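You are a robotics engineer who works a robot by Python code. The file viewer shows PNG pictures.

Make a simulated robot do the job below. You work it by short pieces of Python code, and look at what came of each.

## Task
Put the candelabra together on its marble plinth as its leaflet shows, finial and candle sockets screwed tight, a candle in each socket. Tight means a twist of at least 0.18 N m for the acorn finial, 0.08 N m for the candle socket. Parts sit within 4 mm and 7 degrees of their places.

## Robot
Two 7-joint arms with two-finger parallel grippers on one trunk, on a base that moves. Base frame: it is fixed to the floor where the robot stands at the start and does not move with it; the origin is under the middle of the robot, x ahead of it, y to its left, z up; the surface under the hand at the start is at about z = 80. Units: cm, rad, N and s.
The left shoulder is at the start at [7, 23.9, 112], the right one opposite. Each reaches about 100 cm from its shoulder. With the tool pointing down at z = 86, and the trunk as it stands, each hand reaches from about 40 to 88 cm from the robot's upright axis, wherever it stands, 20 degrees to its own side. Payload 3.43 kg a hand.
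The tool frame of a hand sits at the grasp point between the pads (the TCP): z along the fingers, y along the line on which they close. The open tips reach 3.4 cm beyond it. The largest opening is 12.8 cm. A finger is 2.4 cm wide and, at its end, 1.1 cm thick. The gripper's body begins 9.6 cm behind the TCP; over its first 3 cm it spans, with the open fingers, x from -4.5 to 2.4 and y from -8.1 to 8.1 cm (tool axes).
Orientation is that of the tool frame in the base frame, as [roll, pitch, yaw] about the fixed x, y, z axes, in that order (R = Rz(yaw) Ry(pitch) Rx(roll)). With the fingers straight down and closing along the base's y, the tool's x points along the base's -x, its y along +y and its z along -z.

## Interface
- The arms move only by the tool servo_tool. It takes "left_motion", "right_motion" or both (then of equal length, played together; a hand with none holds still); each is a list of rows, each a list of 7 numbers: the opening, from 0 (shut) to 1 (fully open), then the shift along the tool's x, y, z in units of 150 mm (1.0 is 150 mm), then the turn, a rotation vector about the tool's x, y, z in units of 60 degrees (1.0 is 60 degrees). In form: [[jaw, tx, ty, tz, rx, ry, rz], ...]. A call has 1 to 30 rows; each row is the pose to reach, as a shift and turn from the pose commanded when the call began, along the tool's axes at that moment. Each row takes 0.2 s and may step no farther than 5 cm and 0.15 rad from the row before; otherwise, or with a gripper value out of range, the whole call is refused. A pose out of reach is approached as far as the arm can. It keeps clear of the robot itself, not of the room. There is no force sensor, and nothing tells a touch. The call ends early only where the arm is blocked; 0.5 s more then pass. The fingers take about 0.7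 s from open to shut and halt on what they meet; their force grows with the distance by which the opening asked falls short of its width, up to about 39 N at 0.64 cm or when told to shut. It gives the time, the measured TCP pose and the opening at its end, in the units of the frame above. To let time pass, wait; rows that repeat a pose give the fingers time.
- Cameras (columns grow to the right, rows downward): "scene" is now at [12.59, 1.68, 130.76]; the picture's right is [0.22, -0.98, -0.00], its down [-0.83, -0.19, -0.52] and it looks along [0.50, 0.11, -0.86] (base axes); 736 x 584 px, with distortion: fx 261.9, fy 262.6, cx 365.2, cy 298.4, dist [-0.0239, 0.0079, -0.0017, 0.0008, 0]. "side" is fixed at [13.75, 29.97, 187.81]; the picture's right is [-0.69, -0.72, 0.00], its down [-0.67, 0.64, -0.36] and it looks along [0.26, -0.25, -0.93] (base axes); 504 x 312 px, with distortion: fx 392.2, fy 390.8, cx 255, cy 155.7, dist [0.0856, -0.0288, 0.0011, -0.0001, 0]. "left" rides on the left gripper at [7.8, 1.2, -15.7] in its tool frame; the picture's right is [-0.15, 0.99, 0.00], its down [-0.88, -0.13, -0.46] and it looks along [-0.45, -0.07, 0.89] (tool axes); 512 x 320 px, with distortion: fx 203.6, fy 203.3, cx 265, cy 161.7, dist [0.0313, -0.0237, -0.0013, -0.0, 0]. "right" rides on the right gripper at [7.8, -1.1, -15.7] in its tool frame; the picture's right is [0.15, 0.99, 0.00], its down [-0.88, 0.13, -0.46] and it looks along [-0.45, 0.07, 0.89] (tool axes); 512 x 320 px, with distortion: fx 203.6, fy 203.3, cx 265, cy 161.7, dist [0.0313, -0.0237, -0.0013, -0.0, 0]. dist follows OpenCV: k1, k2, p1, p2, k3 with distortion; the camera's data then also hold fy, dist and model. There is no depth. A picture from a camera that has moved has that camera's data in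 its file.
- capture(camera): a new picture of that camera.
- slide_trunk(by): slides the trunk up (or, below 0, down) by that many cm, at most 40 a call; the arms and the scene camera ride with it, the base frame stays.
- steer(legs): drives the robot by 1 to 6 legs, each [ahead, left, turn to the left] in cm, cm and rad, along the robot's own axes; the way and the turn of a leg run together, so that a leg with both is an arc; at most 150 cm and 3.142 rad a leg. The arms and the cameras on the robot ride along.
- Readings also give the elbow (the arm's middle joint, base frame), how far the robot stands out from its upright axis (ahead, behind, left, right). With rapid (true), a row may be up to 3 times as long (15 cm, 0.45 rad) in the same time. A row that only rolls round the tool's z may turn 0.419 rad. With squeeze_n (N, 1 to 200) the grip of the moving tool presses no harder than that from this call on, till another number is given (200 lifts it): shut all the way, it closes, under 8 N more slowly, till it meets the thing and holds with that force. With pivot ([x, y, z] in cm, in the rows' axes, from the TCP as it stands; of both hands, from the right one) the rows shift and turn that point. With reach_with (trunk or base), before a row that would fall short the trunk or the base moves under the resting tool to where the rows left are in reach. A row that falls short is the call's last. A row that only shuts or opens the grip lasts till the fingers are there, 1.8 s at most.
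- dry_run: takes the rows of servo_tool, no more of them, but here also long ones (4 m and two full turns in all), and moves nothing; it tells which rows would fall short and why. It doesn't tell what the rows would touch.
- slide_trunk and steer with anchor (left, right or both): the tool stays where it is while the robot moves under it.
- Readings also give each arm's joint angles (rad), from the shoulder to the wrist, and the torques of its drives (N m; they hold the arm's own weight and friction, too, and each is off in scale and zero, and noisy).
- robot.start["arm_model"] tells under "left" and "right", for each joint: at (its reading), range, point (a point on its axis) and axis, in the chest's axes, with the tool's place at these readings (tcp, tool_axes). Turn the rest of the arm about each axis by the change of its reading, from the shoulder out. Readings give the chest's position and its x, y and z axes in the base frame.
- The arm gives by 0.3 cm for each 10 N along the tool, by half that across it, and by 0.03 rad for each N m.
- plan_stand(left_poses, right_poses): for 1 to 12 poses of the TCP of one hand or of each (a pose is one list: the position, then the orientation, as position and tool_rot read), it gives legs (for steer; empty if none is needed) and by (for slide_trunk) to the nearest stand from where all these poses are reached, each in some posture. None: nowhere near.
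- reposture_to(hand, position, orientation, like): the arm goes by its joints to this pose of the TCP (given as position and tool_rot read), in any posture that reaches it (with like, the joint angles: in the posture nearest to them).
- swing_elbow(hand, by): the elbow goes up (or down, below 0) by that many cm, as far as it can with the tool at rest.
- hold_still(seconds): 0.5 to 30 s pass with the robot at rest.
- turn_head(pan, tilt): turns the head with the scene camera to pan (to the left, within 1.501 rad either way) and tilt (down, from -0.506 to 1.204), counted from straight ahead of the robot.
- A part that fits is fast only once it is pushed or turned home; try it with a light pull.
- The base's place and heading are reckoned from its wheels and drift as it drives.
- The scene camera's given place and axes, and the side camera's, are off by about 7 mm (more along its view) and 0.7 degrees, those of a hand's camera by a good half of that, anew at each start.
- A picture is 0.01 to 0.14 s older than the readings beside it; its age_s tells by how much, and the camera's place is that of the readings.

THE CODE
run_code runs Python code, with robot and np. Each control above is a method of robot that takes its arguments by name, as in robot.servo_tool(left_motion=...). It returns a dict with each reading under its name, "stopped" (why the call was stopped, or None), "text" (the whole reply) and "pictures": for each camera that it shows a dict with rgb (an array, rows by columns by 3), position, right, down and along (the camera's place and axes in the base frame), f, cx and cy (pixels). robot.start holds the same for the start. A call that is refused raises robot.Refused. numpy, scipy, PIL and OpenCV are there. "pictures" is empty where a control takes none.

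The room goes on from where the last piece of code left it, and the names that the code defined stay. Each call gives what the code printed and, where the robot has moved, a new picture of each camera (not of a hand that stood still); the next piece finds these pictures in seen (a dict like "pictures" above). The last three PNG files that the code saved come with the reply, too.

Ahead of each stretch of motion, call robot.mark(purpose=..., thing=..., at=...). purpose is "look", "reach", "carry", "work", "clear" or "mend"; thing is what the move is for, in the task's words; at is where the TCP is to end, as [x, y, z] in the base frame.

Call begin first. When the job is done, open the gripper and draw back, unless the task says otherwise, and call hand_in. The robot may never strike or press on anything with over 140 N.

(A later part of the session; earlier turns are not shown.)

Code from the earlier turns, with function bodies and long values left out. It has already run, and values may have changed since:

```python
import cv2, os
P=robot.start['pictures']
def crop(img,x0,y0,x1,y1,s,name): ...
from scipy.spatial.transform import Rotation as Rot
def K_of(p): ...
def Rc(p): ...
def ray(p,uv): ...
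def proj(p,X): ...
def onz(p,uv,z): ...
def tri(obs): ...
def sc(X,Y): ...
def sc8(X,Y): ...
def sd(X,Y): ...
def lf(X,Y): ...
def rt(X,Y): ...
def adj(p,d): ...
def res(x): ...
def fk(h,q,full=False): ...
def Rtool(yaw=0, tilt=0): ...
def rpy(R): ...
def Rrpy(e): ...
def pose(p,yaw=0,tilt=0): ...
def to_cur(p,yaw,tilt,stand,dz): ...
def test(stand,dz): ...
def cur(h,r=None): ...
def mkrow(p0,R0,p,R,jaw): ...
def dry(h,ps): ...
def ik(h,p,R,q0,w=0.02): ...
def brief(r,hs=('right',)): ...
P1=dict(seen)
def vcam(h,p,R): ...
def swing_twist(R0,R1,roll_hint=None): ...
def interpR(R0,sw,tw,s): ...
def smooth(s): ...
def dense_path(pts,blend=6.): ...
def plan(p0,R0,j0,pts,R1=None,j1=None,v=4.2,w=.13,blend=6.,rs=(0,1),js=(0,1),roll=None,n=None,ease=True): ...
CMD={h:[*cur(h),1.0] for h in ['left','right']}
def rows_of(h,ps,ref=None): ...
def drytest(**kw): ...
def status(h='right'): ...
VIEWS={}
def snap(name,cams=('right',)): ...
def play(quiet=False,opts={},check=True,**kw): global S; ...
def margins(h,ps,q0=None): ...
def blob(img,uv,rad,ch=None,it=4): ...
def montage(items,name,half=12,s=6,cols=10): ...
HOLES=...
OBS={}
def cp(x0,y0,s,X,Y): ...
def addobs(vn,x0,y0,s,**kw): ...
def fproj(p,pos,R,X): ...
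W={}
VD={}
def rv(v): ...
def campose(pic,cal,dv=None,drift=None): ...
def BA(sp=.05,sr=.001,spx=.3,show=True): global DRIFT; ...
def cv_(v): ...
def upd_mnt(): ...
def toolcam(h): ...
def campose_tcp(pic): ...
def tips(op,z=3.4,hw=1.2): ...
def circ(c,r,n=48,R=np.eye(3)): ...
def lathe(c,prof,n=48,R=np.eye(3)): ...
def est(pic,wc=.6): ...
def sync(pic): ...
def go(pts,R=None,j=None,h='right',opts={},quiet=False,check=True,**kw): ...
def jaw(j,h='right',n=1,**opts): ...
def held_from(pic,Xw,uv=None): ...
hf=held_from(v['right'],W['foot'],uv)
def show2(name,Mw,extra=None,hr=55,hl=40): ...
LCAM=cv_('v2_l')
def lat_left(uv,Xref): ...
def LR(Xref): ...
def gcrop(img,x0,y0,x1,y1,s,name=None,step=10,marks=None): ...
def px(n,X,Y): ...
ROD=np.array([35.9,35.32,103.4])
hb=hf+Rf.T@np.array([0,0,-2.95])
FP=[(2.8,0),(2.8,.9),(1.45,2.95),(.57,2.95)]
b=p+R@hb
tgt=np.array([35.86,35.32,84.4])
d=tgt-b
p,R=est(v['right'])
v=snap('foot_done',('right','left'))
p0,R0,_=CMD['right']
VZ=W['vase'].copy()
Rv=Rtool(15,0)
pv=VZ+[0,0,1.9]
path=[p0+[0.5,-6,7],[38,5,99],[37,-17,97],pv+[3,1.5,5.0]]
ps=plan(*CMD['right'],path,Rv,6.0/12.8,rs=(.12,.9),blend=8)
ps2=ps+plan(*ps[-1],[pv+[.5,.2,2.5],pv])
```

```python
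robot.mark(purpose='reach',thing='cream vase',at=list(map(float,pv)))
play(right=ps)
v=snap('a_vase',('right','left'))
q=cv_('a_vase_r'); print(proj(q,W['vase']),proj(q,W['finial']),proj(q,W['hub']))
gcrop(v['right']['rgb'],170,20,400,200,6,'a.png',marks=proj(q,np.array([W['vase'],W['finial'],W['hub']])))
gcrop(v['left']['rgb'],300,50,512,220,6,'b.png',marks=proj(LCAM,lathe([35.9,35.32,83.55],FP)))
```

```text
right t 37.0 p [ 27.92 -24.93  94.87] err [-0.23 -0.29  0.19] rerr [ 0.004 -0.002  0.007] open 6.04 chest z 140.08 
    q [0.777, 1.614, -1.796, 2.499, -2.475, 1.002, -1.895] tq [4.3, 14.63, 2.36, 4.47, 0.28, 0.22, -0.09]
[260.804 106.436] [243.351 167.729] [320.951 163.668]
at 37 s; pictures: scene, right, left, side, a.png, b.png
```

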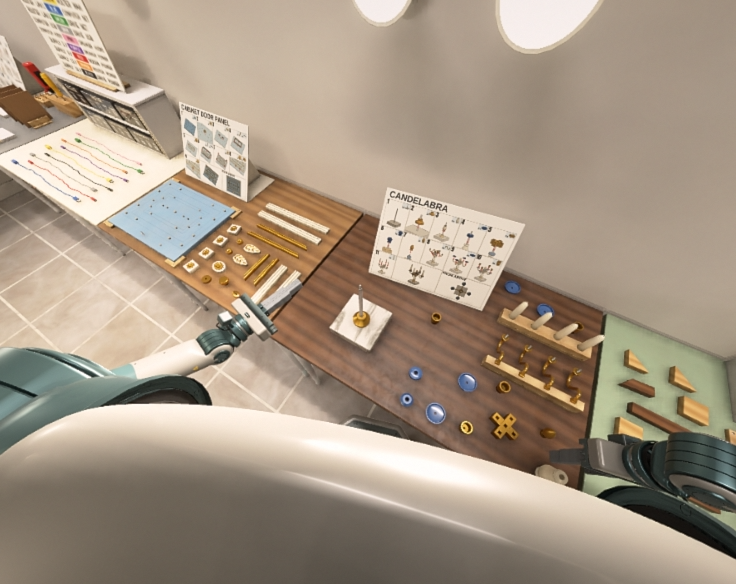

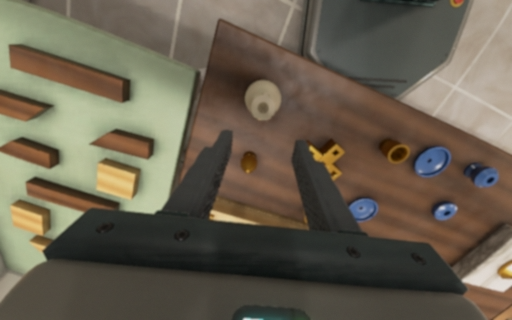

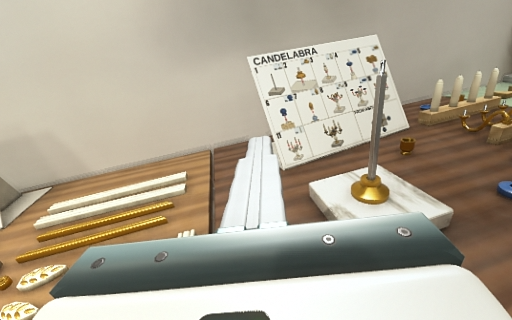

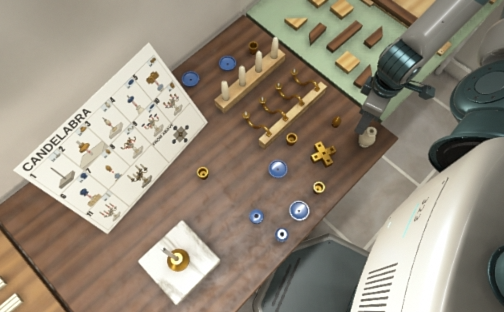

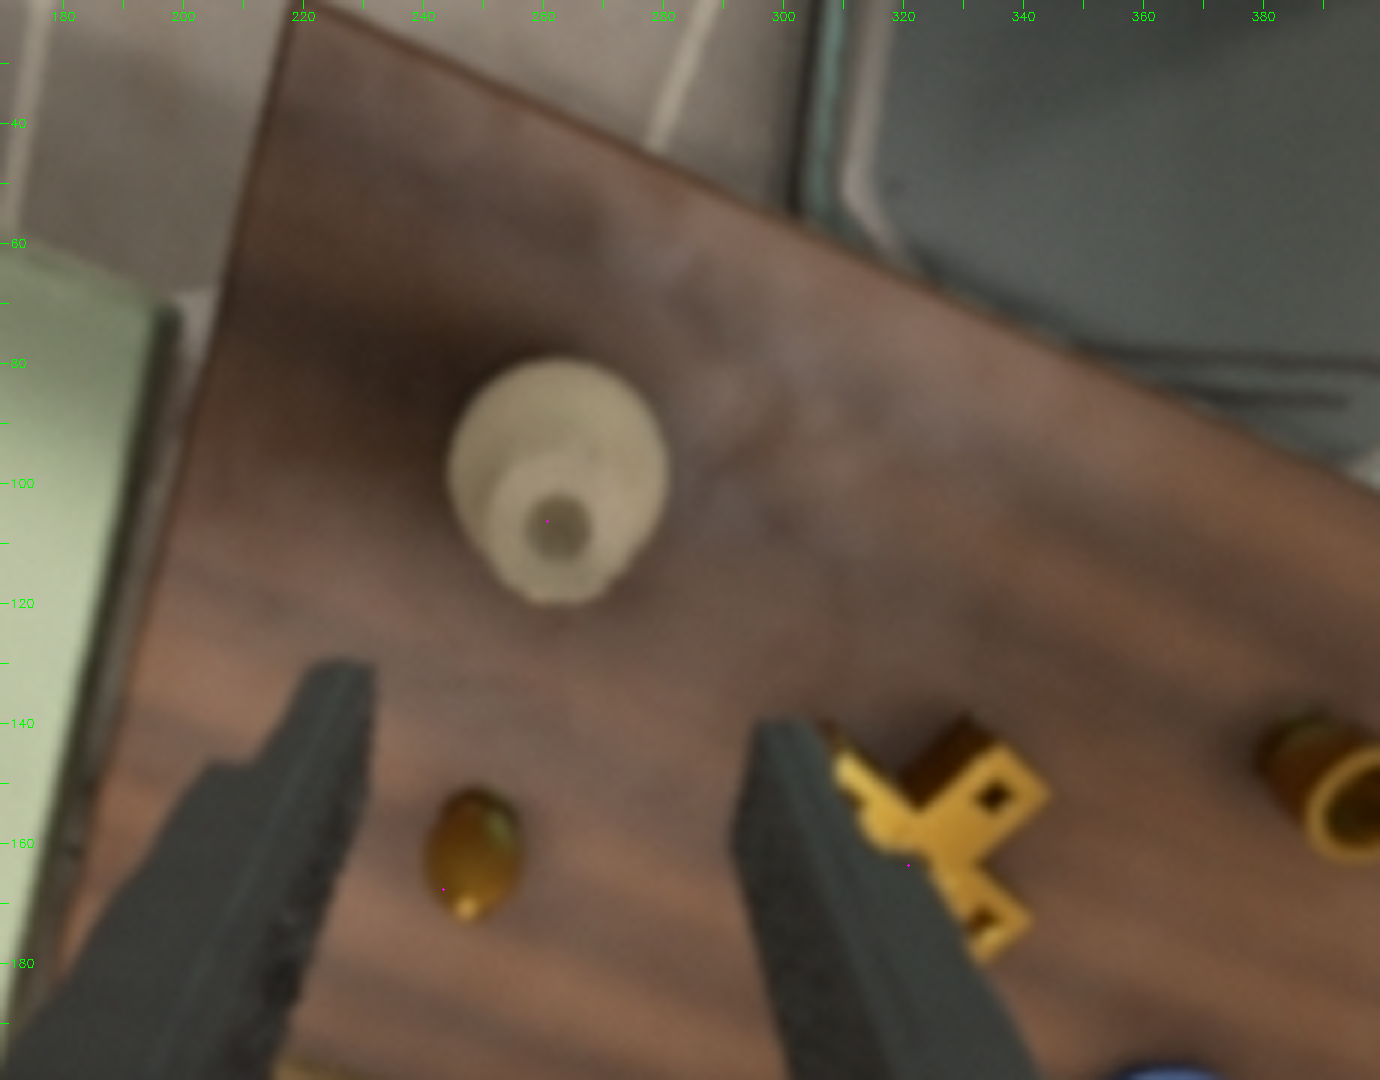

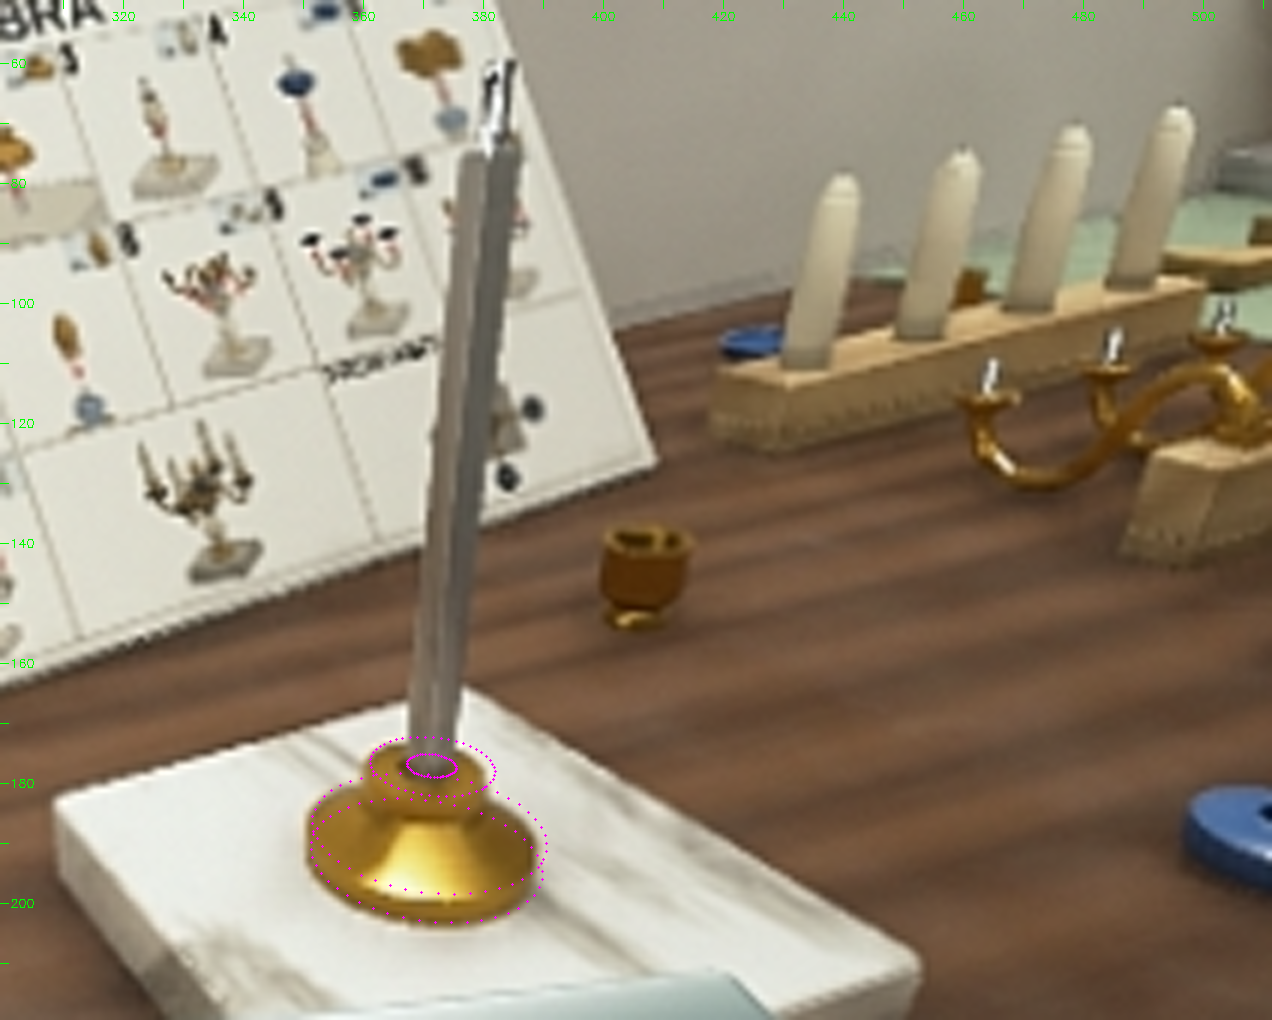

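```python
def autoadd(vns,ks,name='c.png'):
    items=[]
    for k in ks:
        rr,ch=HOLES[k]
        for vn in vns:
            pic=VIEWS[vn]; q=cv_(vn); X=W[k]; zc=(X-q['position'])@Rc(q)[:,2]
            if zc<3 or np.linalg.norm(X-q['position'])/zc>1.9: continue
            uv=proj(q,X); b=blob(pic['rgb'],uv,max(2.6,rr*pic['f']/zc),ch)
            if b is None: continue
            OBS[(k,vn)]=b; items.append((k+' '+vn,pic['rgb'],b,[(uv,(255,0,0)),(b,(0,255,0))]))
    montage(items,name,half=14,s=6,cols=8)
autoadd(['g_foot_r','a_vase_r'],['pan1','pan2','bead','ball','vase'])
OBS[('finial','a_vase_r')]=px('a',467,912); OBS[('sockC','a_vase_r')]=px('a',1368,803)
OBS.pop(('vase','g_foot_r'),None)
gcrop(P['scene']['rgb'],500,335,580,435,10,'a.png')
gcrop(P1['side']['rgb'],300,105,390,175,12,'b.png')
```

```text
at 37 s; pictures: c.png, a.png, b.png
```

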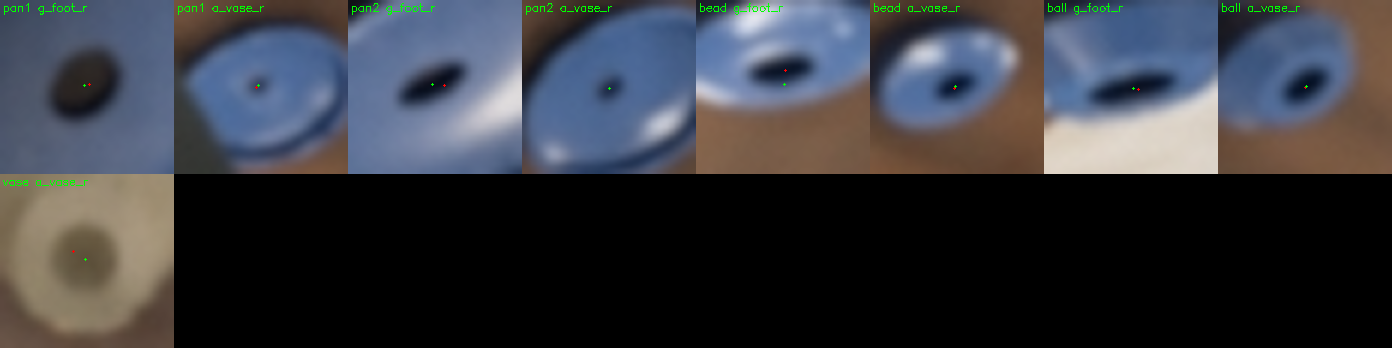

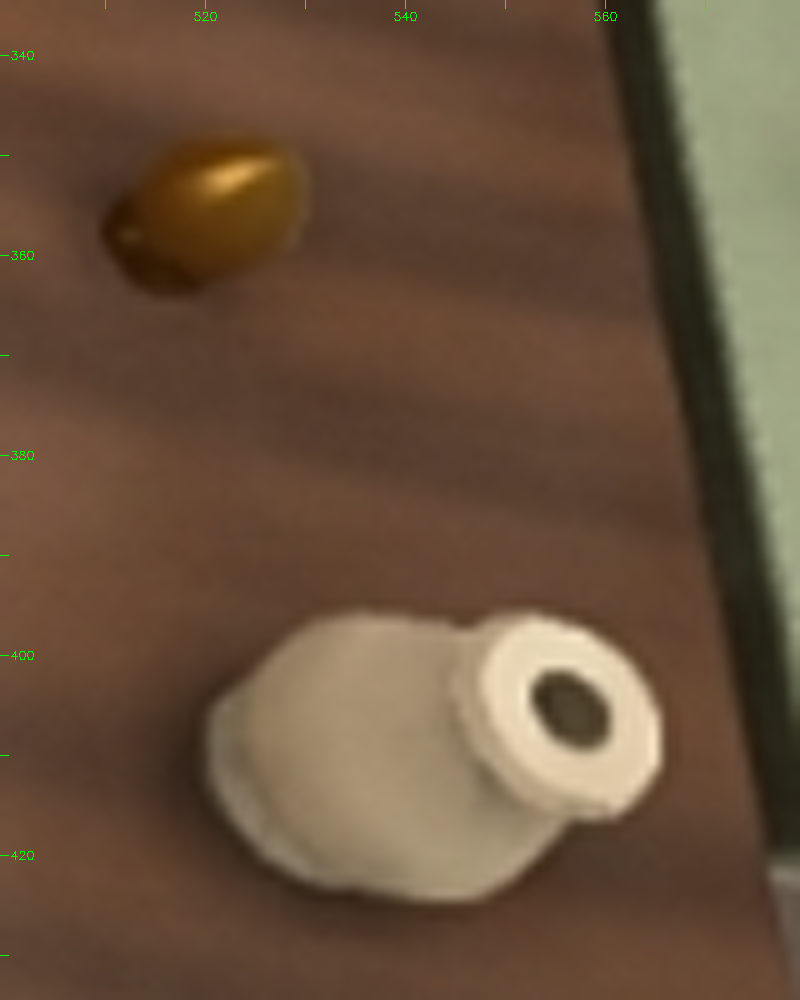

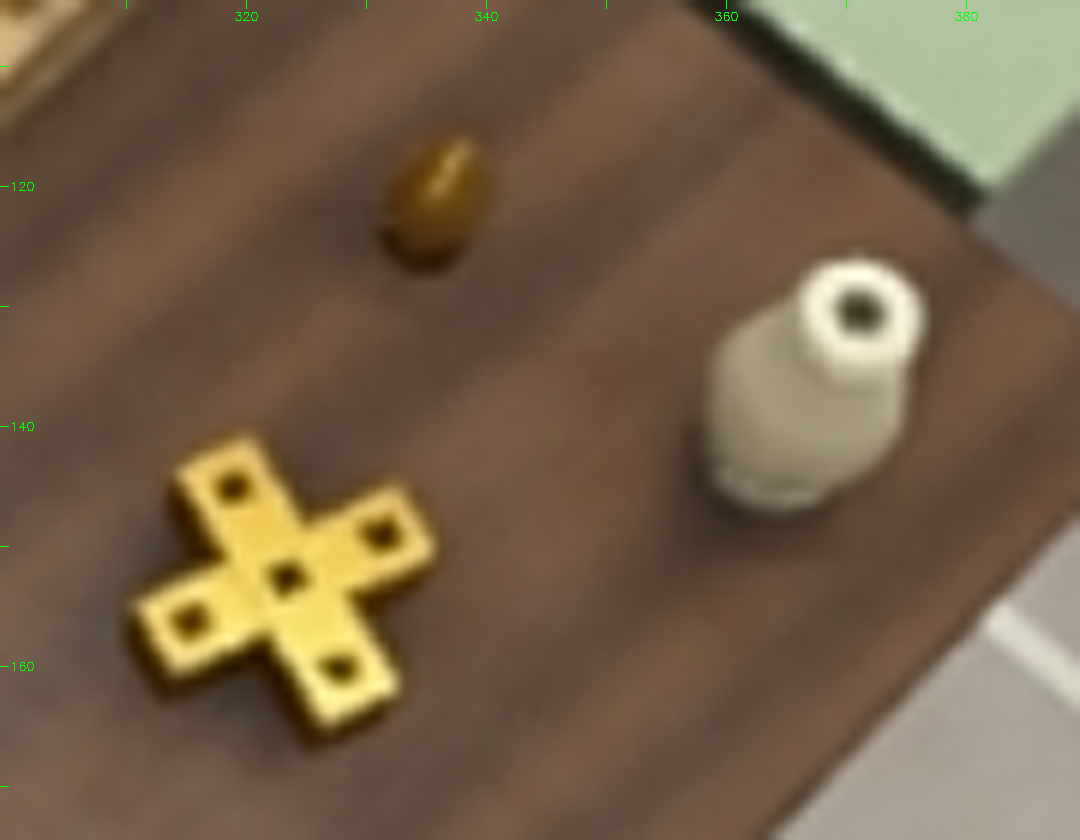

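```python
OBS[('bead','g_foot_r')]+=[-.6,-2.4]
OBS[('finial','s0_s')]=px('a',296,180); OBS[('finial','s0_d')]=px('b',463,143)
upd_mnt()
BA(show=['vase','bead','ball','hub','finial','pan1','pan2','sockC','rodtop','foot'])
print(VD['a_vase_r'],VD['g_foot_r'])
VP=[(1.6,-7.9),(1.6,-7.3),(2.25,-4.8),(1.3,-1.0),(1.4,-.6),(1.4,0),(.6,0)]
M=lathe(W['vase'],VP)
gcrop(P['scene']['rgb'],510,380,580,435,12,'a.png',marks=proj(cv_('s0_s'),M))
gcrop(VIEWS['a_vase_r']['rgb'],230,65,300,135,12,'b.png',marks=proj(cv_('a_vase_r'),M))
```

```text
left [  7.685   1.15  -15.653] [0.048 0.06  0.067] 12
right [  7.705  -1.177 -15.6  ] [0.063 0.124 0.106] 13
scene [ 0.396 -0.223 -0.15 ] [-0.007 -0.002  0.008] +- [0.116 0.123 0.114] [0.002 0.002 0.002]
side [-0.283 -0.193  0.259] [ 0.     0.005 -0.002] +- [0.224 0.219 0.143] [0.002 0.002 0.002]
left [ 0.484 -0.3    0.097] [-0.006 -0.005  0.003] +- [0.06  0.064 0.091] [0.001 0.001 0.002]
right [ 0.286 -0.247  0.185] [-0.005 -0.001  0.006] +- [0.072 0.093 0.095] [0.001 0.001 0.001]
foot [41.77  8.46 82.87] [0.06 0.06 0.1 ]
pan1 [36.64 -1.22 80.31] [0.06 0.07 0.11]
pan2 [23.92  3.13 80.31] [0.06 0.07 0.1 ]
bead [30.84 12.87 81.49] [0.06 0.06 0.1 ]
ball [22.4  11.6  83.31] [0.06 0.07 0.1 ]
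hub [ 30.64 -13.77  82.44] [0.07 0.09 0.14]
vase [ 25.19 -25.94  87.92] [0.08 0.08 0.16]
sockC [24.55 -4.98 83.29] [0.07 0.07 0.12]
finial [ 34.9  -24.16  85.01] [0.1  0.09 0.17]
rodtop [ 35.99  35.32 103.15] [0.06 0.05 0.08]
drift [-0.053 -0.018  0.003] cost 233.85724132065533 dof 281
  resid finial s0_s [ 0.1 -1.9]
[ 0.005 -0.016  0.011  0.    -0.    -0.001] [-0.032 -0.017  0.024 -0.     0.     0.   ]
at 37 s; pictures: a.png, b.png
```

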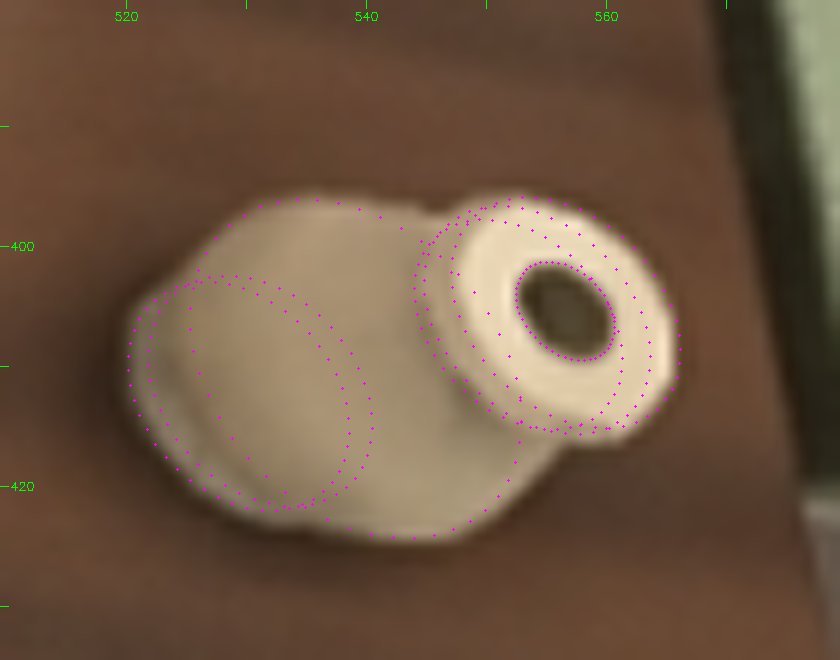

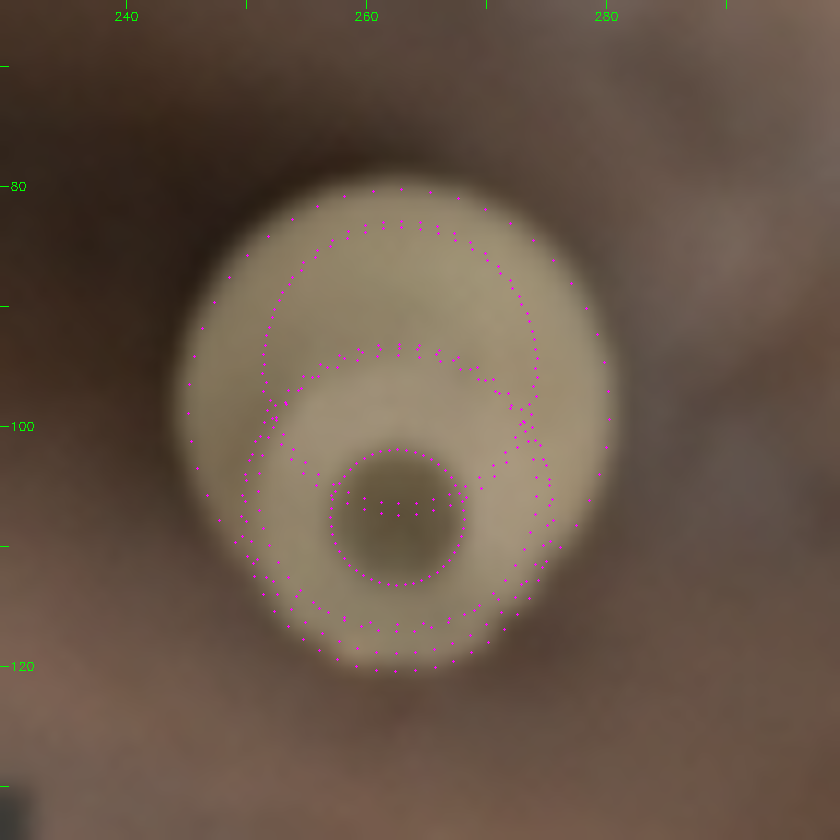

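```python
def est(pic,wc=.85):
    p1,R1=campose_tcp(pic); p2,R2=pic['tcp']
    return wc*p1+(1-wc)*p2,Rot.from_matrix([R1,R2]).mean([wc,1-wc]).as_matrix()
LCAM0=cv_('v2_l'); LCAM=LCAM0
def reg_left(img,boxes=[(252,55,300,160),(10,170,190,260),(110,140,230,175)],ref='v2_l'):
    "small turn of the resting left camera, from the still background"
    global LCAM
    A=cv2.cvtColor(VIEWS[ref]['rgb'],cv2.COLOR_RGB2GRAY).astype(np.float32);B=cv2.cvtColor(img,cv2.COLOR_RGB2GRAY).astype(np.float32)
    x0,y0,x1,y1=boxes[0]
    w=np.array([[1,0,x0],[0,1,y0]],np.float32)
    cc,w=cv2.findTransformECC(A[y0:y1,x0:x1],B,w,cv2.MOTION_TRANSLATION,(3,60,1e-5),None,3)
    d=np.array([w[0,2]-x0,w[1,2]-y0]); LCAM=dict(LCAM0); LCAM['cx']=LCAM0['cx']+d[0]; LCAM['cy']=LCAM0['cy']+d[1]
    return d.round(2),round(cc,3)
for n in ['h_foot_l','h_foot4_l','foot_done_l','a_vase_l']: print(n,reg_left(VIEWS[n]['rgb']),VIEWS[n]['position'])
sync(VIEWS['a_vase_r'])
pg=W['vase']+[0,0,2.3]
robot.mark(purpose='reach',thing='cream vase',at=list(map(float,pg)))
go([pg+[0,0,2.0],pg],Rv,4.6/12.8,v=2.0,blend=2)
jaw(0,squeeze_n=15)
v=snap('g_vase',('right',))
uv=blob(v['right']['rgb'],proj(cv_(v['right']),W['vase']),10); print(uv)
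hv=held_from(v['right'],W['vase'],uv)
gcrop(v['right']['rgb'],215,95,315,195,10,'a.png',marks=proj(cv_(v['right']),M))
```

```text
h_foot_l (array([ 0.2 , -0.34], dtype=float32), 0.993) [ 11.51  55.35 105.55]
h_foot4_l (array([ 0.33, -0.42], dtype=float32), 0.989) [ 11.5   55.4  105.53]
foot_done_l (array([ 0.26, -0.24], dtype=float32), 0.993) [ 11.47  55.37 105.56]
a_vase_l (array([-0.11, -0.22], dtype=float32), 0.995) [ 11.62  55.24 105.64]
sync right [-0.24 -0.16  0.13] [ 0.003 -0.     0.006]
right t 38.7 p [ 25.55 -26.07  89.99] err [ 0.36 -0.13 -0.23] rerr [ 0.006  0.005 -0.001] open 4.73 chest z 140.08 
    q [0.679, 1.548, -1.876, 2.414, -2.665, 0.916, -1.775] tq [5.31, 16.5, 1.76, 4.71, 0.43, 0.11, -0.12]
right t 40.3 p [ 25.54 -25.98  89.98] err [ 0.35 -0.04 -0.24] rerr [ 0.002  0.004 -0.001] open 2.73 chest z 140.08 
    q [0.677, 1.546, -1.874, 2.417, -2.663, 0.923, -1.775] tq [3.77, 16.64, 0.51, 4.11, 0.33, 0.23, -0.08]
[264.125 147.657]
held [0.371 0.108 2.026] -> [0.42  0.115 2.026]
at 40 s; pictures: scene, right, side, a.png
```

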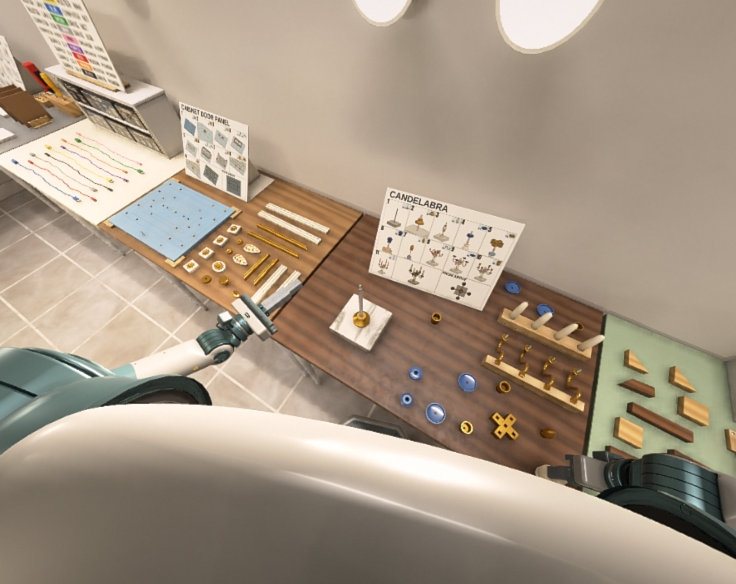

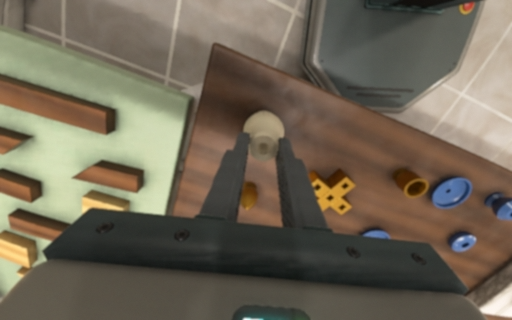

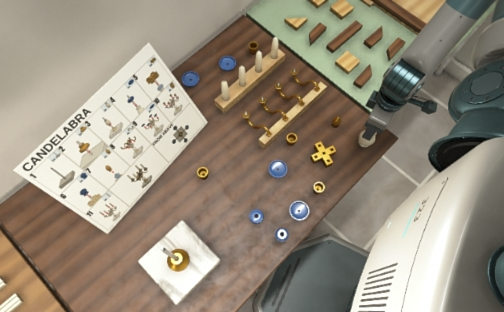

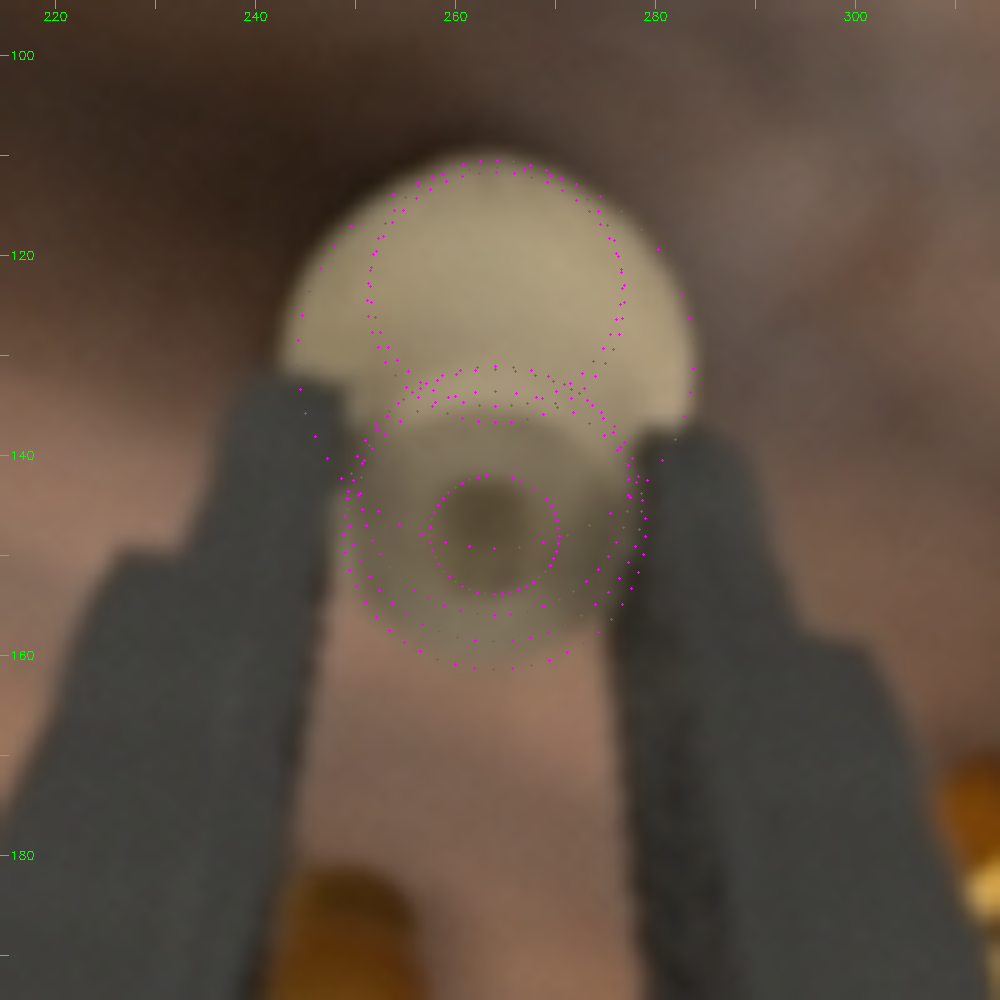

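```python
hv=np.array([.40,.05,2.03]); p,R=est(v['right']); upv=R.T@np.array([0,0,1.]); hvb=hv-upv*7.95
def upright(yaw,up):
    "tool orientation at this heading in which the held thing's axis (up, tool frame) is vertical"
    R=Rtool(yaw,0); a=R@up; return Rot.from_rotvec(np.cross(a,[0,0,1.])).as_matrix()@R
Rp=upright(52,upv); ROD=np.array([35.93,35.33,103.38])
pt=ROD+[0,0,1.5]-Rp@hvb
p0=CMD['right'][0]
robot.mark(purpose='carry',thing='cream vase',at=list(map(float,[35.93,35.33,86.5]-Rp@hvb)))
ps=plan(*CMD['right'],[p0+[0.3,-.3,2.2],[29.5,-28,97.5],[40,-14,101],[40,14,113],pt+[0,-2,1.5],pt],Rp,rs=(.15,.9),blend=6,v=4)
print(margins('right',ps))
play(right=ps)
v=snap('h_vase',('right','left')); print(reg_left(v['left']['rgb']))
VP=[(1.6,0),(1.6,.6),(2.3,3.1),(1.45,7.95),(.6,7.95)]
p,R=est(v['right']); print(p+R@hv,p+R@hvb)
show2('h_vase',lathe(p+R@hvb,VP),lathe(ROD,[(.25,0),(.55,-1.7)],16))
gcrop(v['left']['rgb'],345,0,425,85,13,'b.png',marks=proj(LCAM,np.vstack([lathe(p+R@hvb,VP),lathe(ROD,[(.25,0),(.55,-1.7)],16)])))
```

```text
[33.5, 32.5, 32.3, 32.2, 32.4, 33.1, 33.8, 34.2, 34.2, 34.2, 34.6, 35.4, 36.7, 38.3, 40.2, 42.2, 44.4, 46.8, 49.3, 52.1, 54.3, 55.0]
right t 45.8 p [ 36.6   35.58 114.69] err [ 0.38 -0.04 -0.17] rerr [ 0.005 -0.004 -0.005] open 2.73 chest z 139.97 
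    q [1.431, 0.051, -1.456, 1.759, -1.696, 1.696, -2.0] tq [27.13, -0.76, 8.78, 0.89, 0.43, 0.19, -0.04]
(array([ 0.28, -0.36], dtype=float32), 0.99)
[ 36.185  35.377 112.81 ] [ 36.209  35.426 104.86 ]
at 46 s; pictures: scene, right, left, side, a.png, b.png
```

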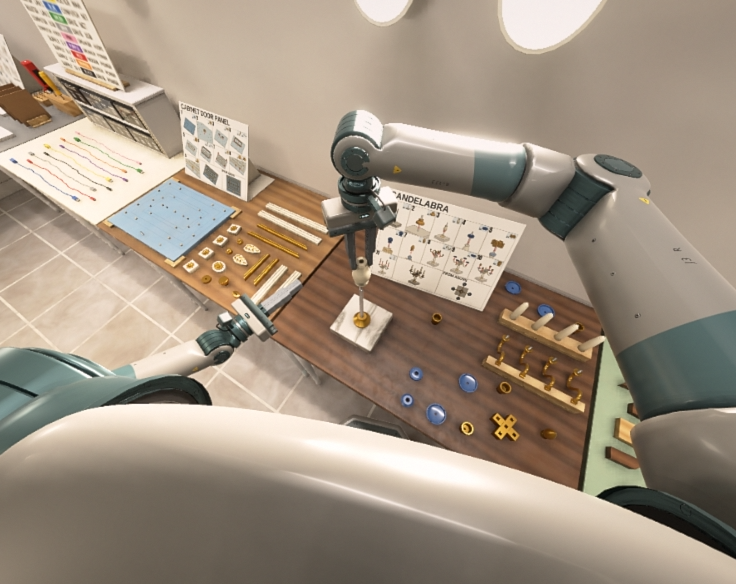

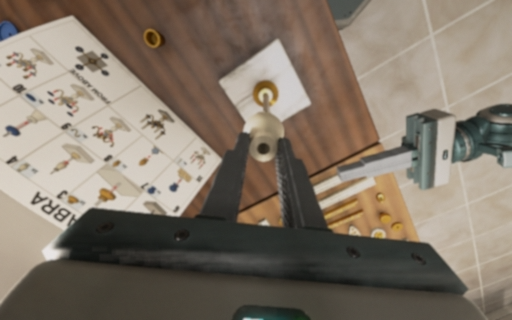

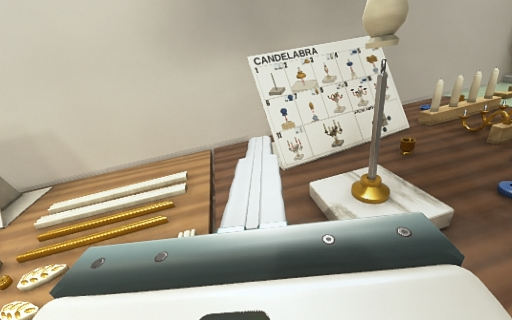

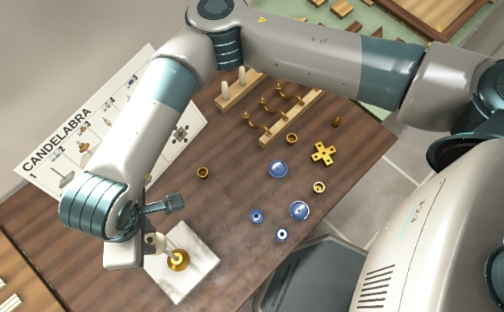

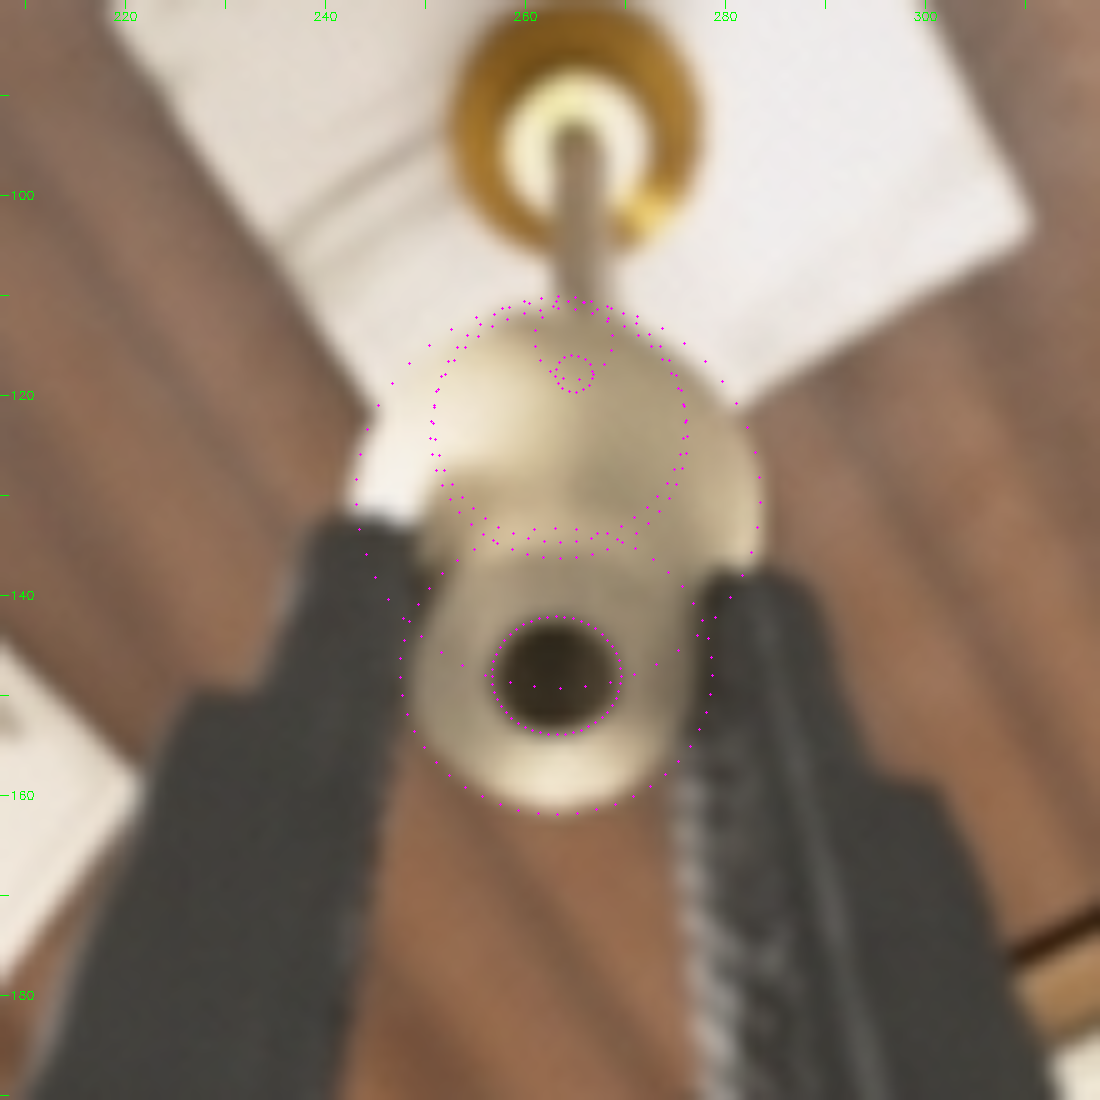

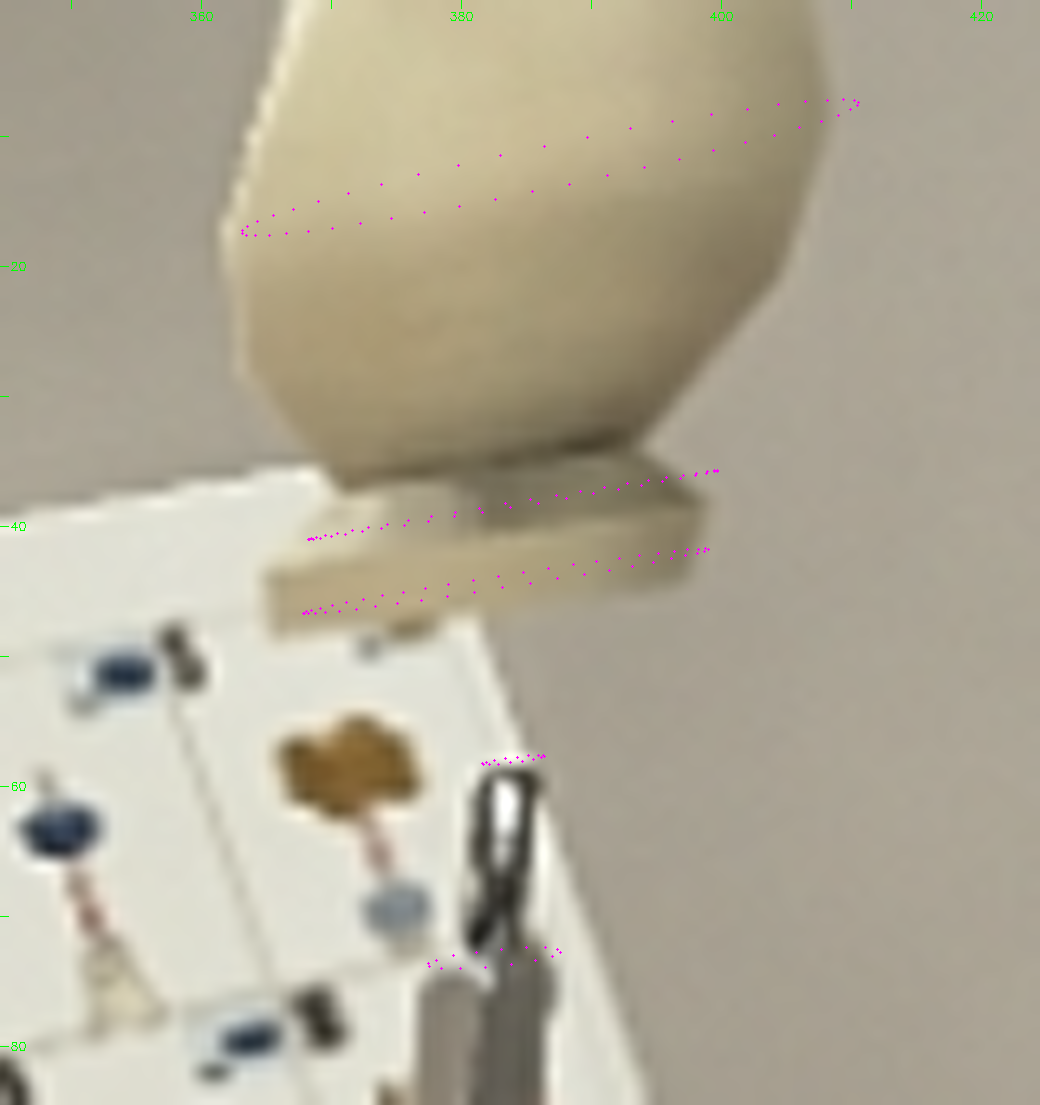

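```python
def edges_row(img,v,u0,half,ch=None,band=2):
    "centre and width of a bar that crosses row v near u0"
    I=img.astype(float); I=I.mean(2) if ch is None else I[...,ch]
    row=I[v-band:v+band+1].mean(0); xs=np.arange(int(u0-half),int(u0+half)+1)
    from scipy.interpolate import CubicSpline
    g=CubicSpline(xs,row[xs]).derivative(); xx=np.linspace(xs[0],xs[-1],400); gg=np.abs(g(xx))
    L=xx[xx<u0][np.argmax(gg[xx<u0])]; Rr=xx[xx>u0][np.argmax(gg[xx>u0])]
    return (L+Rr)/2,Rr-L
def side_right(pic,uv,Xref):
    "offset of the ray through uv from the upright line through Xref, along the tool's y; and its height"
    q=cv_(pic); o,d=ray(q,uv); p,R=est(pic); e=-R[:,0]*[1,1,0]; e/=np.linalg.norm(e); y=np.array([-e[1],e[0],0])
    X=o+d*((Xref-o)@e)/(d@e); return round(float((X-Xref)@y),3),round(float(X[2]),1)
for nm,(X,Y) in dict(bl=(270,634),br=(688,584),bel=(222,235),ber=(830,105),tip=(509,770),tipL=(474,820),tipR=(533,820),shL=(419,1020),shR=(553,1000)).items():
    print(nm,lat_left(px('b',X,Y),ROD))
for vv in [97,108]:
    c,w=edges_row(v['right']['rgb'],vv,265.5,6,2,1); print(vv,c,w,side_right(v['right'],(c,vv),ROD))
print('foot',side_right(v['right'],px('a',577,125),ROD))
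c,w=edges_row(v['right']['rgb'],129,263.3,24,0,1); print('belly',c,w,side_right(v['right'],(c,129),p+R@hvb))
print((p+R@hvb-ROD)@R[:,1])
```

```text
bl (-2.109, 104.73)
br (1.223, 104.61)
bel (-2.698, 107.97)
ber (1.847, 107.98)
tip (-0.026, 103.3)
tipL (-0.272, 102.91)
tipR (0.211, 102.84)
shL (-0.577, 101.18)
shR (0.536, 101.25)
97 265.4511278195489 5.443609022556359 (0.155, 88.2)
108 265.9473684210526 6.676691729323295 (0.183, 97.6)
foot (0.136, 83.6)
belly 263.18045112781954 40.902255639097774 (-0.023, 107.3)
-0.15742997063249572
at 46 s; pictures: none, as the robot has not moved
```

```python
p0=CMD['right'][0]; d=np.array([-.532,-.105,0])
go([p0+d+[0,0,-.8],p0+d+[0,0,-2.4]],v=.7,blend=.6)
v=snap('h_vase2',('right','left')); print(reg_left(v['left']['rgb']))
VP=[(1.67,0),(1.67,.6),(2.28,3.3),(1.45,8.05),(.6,8.05)]
hvb=hv+[-.17,0,0]-upv*8.1
p,R=est(v['right']); print(p+R@hv,p+R@hvb)
ROD=np.array([35.83,35.44,103.3])
show2('h_vase2',lathe(p+R@hvb,VP),lathe(ROD,[(.25,0),(.55,-1.7),(.55,-8),(.55,-16.8)],16))
gcrop(v['left']['rgb'],345,15,425,100,13,'b.png',marks=proj(LCAM,np.vstack([lathe(p+R@hvb,VP),lathe(ROD,[(.25,0),(.55,-1.7),(.55,-3.5)],16)])))
for vv in [98,106]:
    c,w=edges_row(v['right']['rgb'],vv,265,6,2,1); print(vv,c,w,side_right(v['right'],(c,vv),p+R@hvb))
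```

```text
right t 47.5 p [ 36.31  35.49 112.16] err [ 0.62 -0.02 -0.3 ] rerr [ 0.004 -0.003 -0.005] open 2.73 chest z 139.97 
    q [1.398, 0.054, -1.487, 1.765, -1.731, 1.672, -1.997] tq [27.3, -0.91, 8.05, 0.71, 0.23, 0.04, -0.09]
(array([ 0.28, -0.38], dtype=float32), 0.99)
[ 35.968  35.175 110.251] [ 36.107  35.336 102.151]
98 267.9924812030075 6.015037593984971 (0.841, 83.8)
106 263.16541353383457 8.33082706766919 (-0.114, 91.9)
at 47 s; pictures: scene, right, side, a.png, b.png
```

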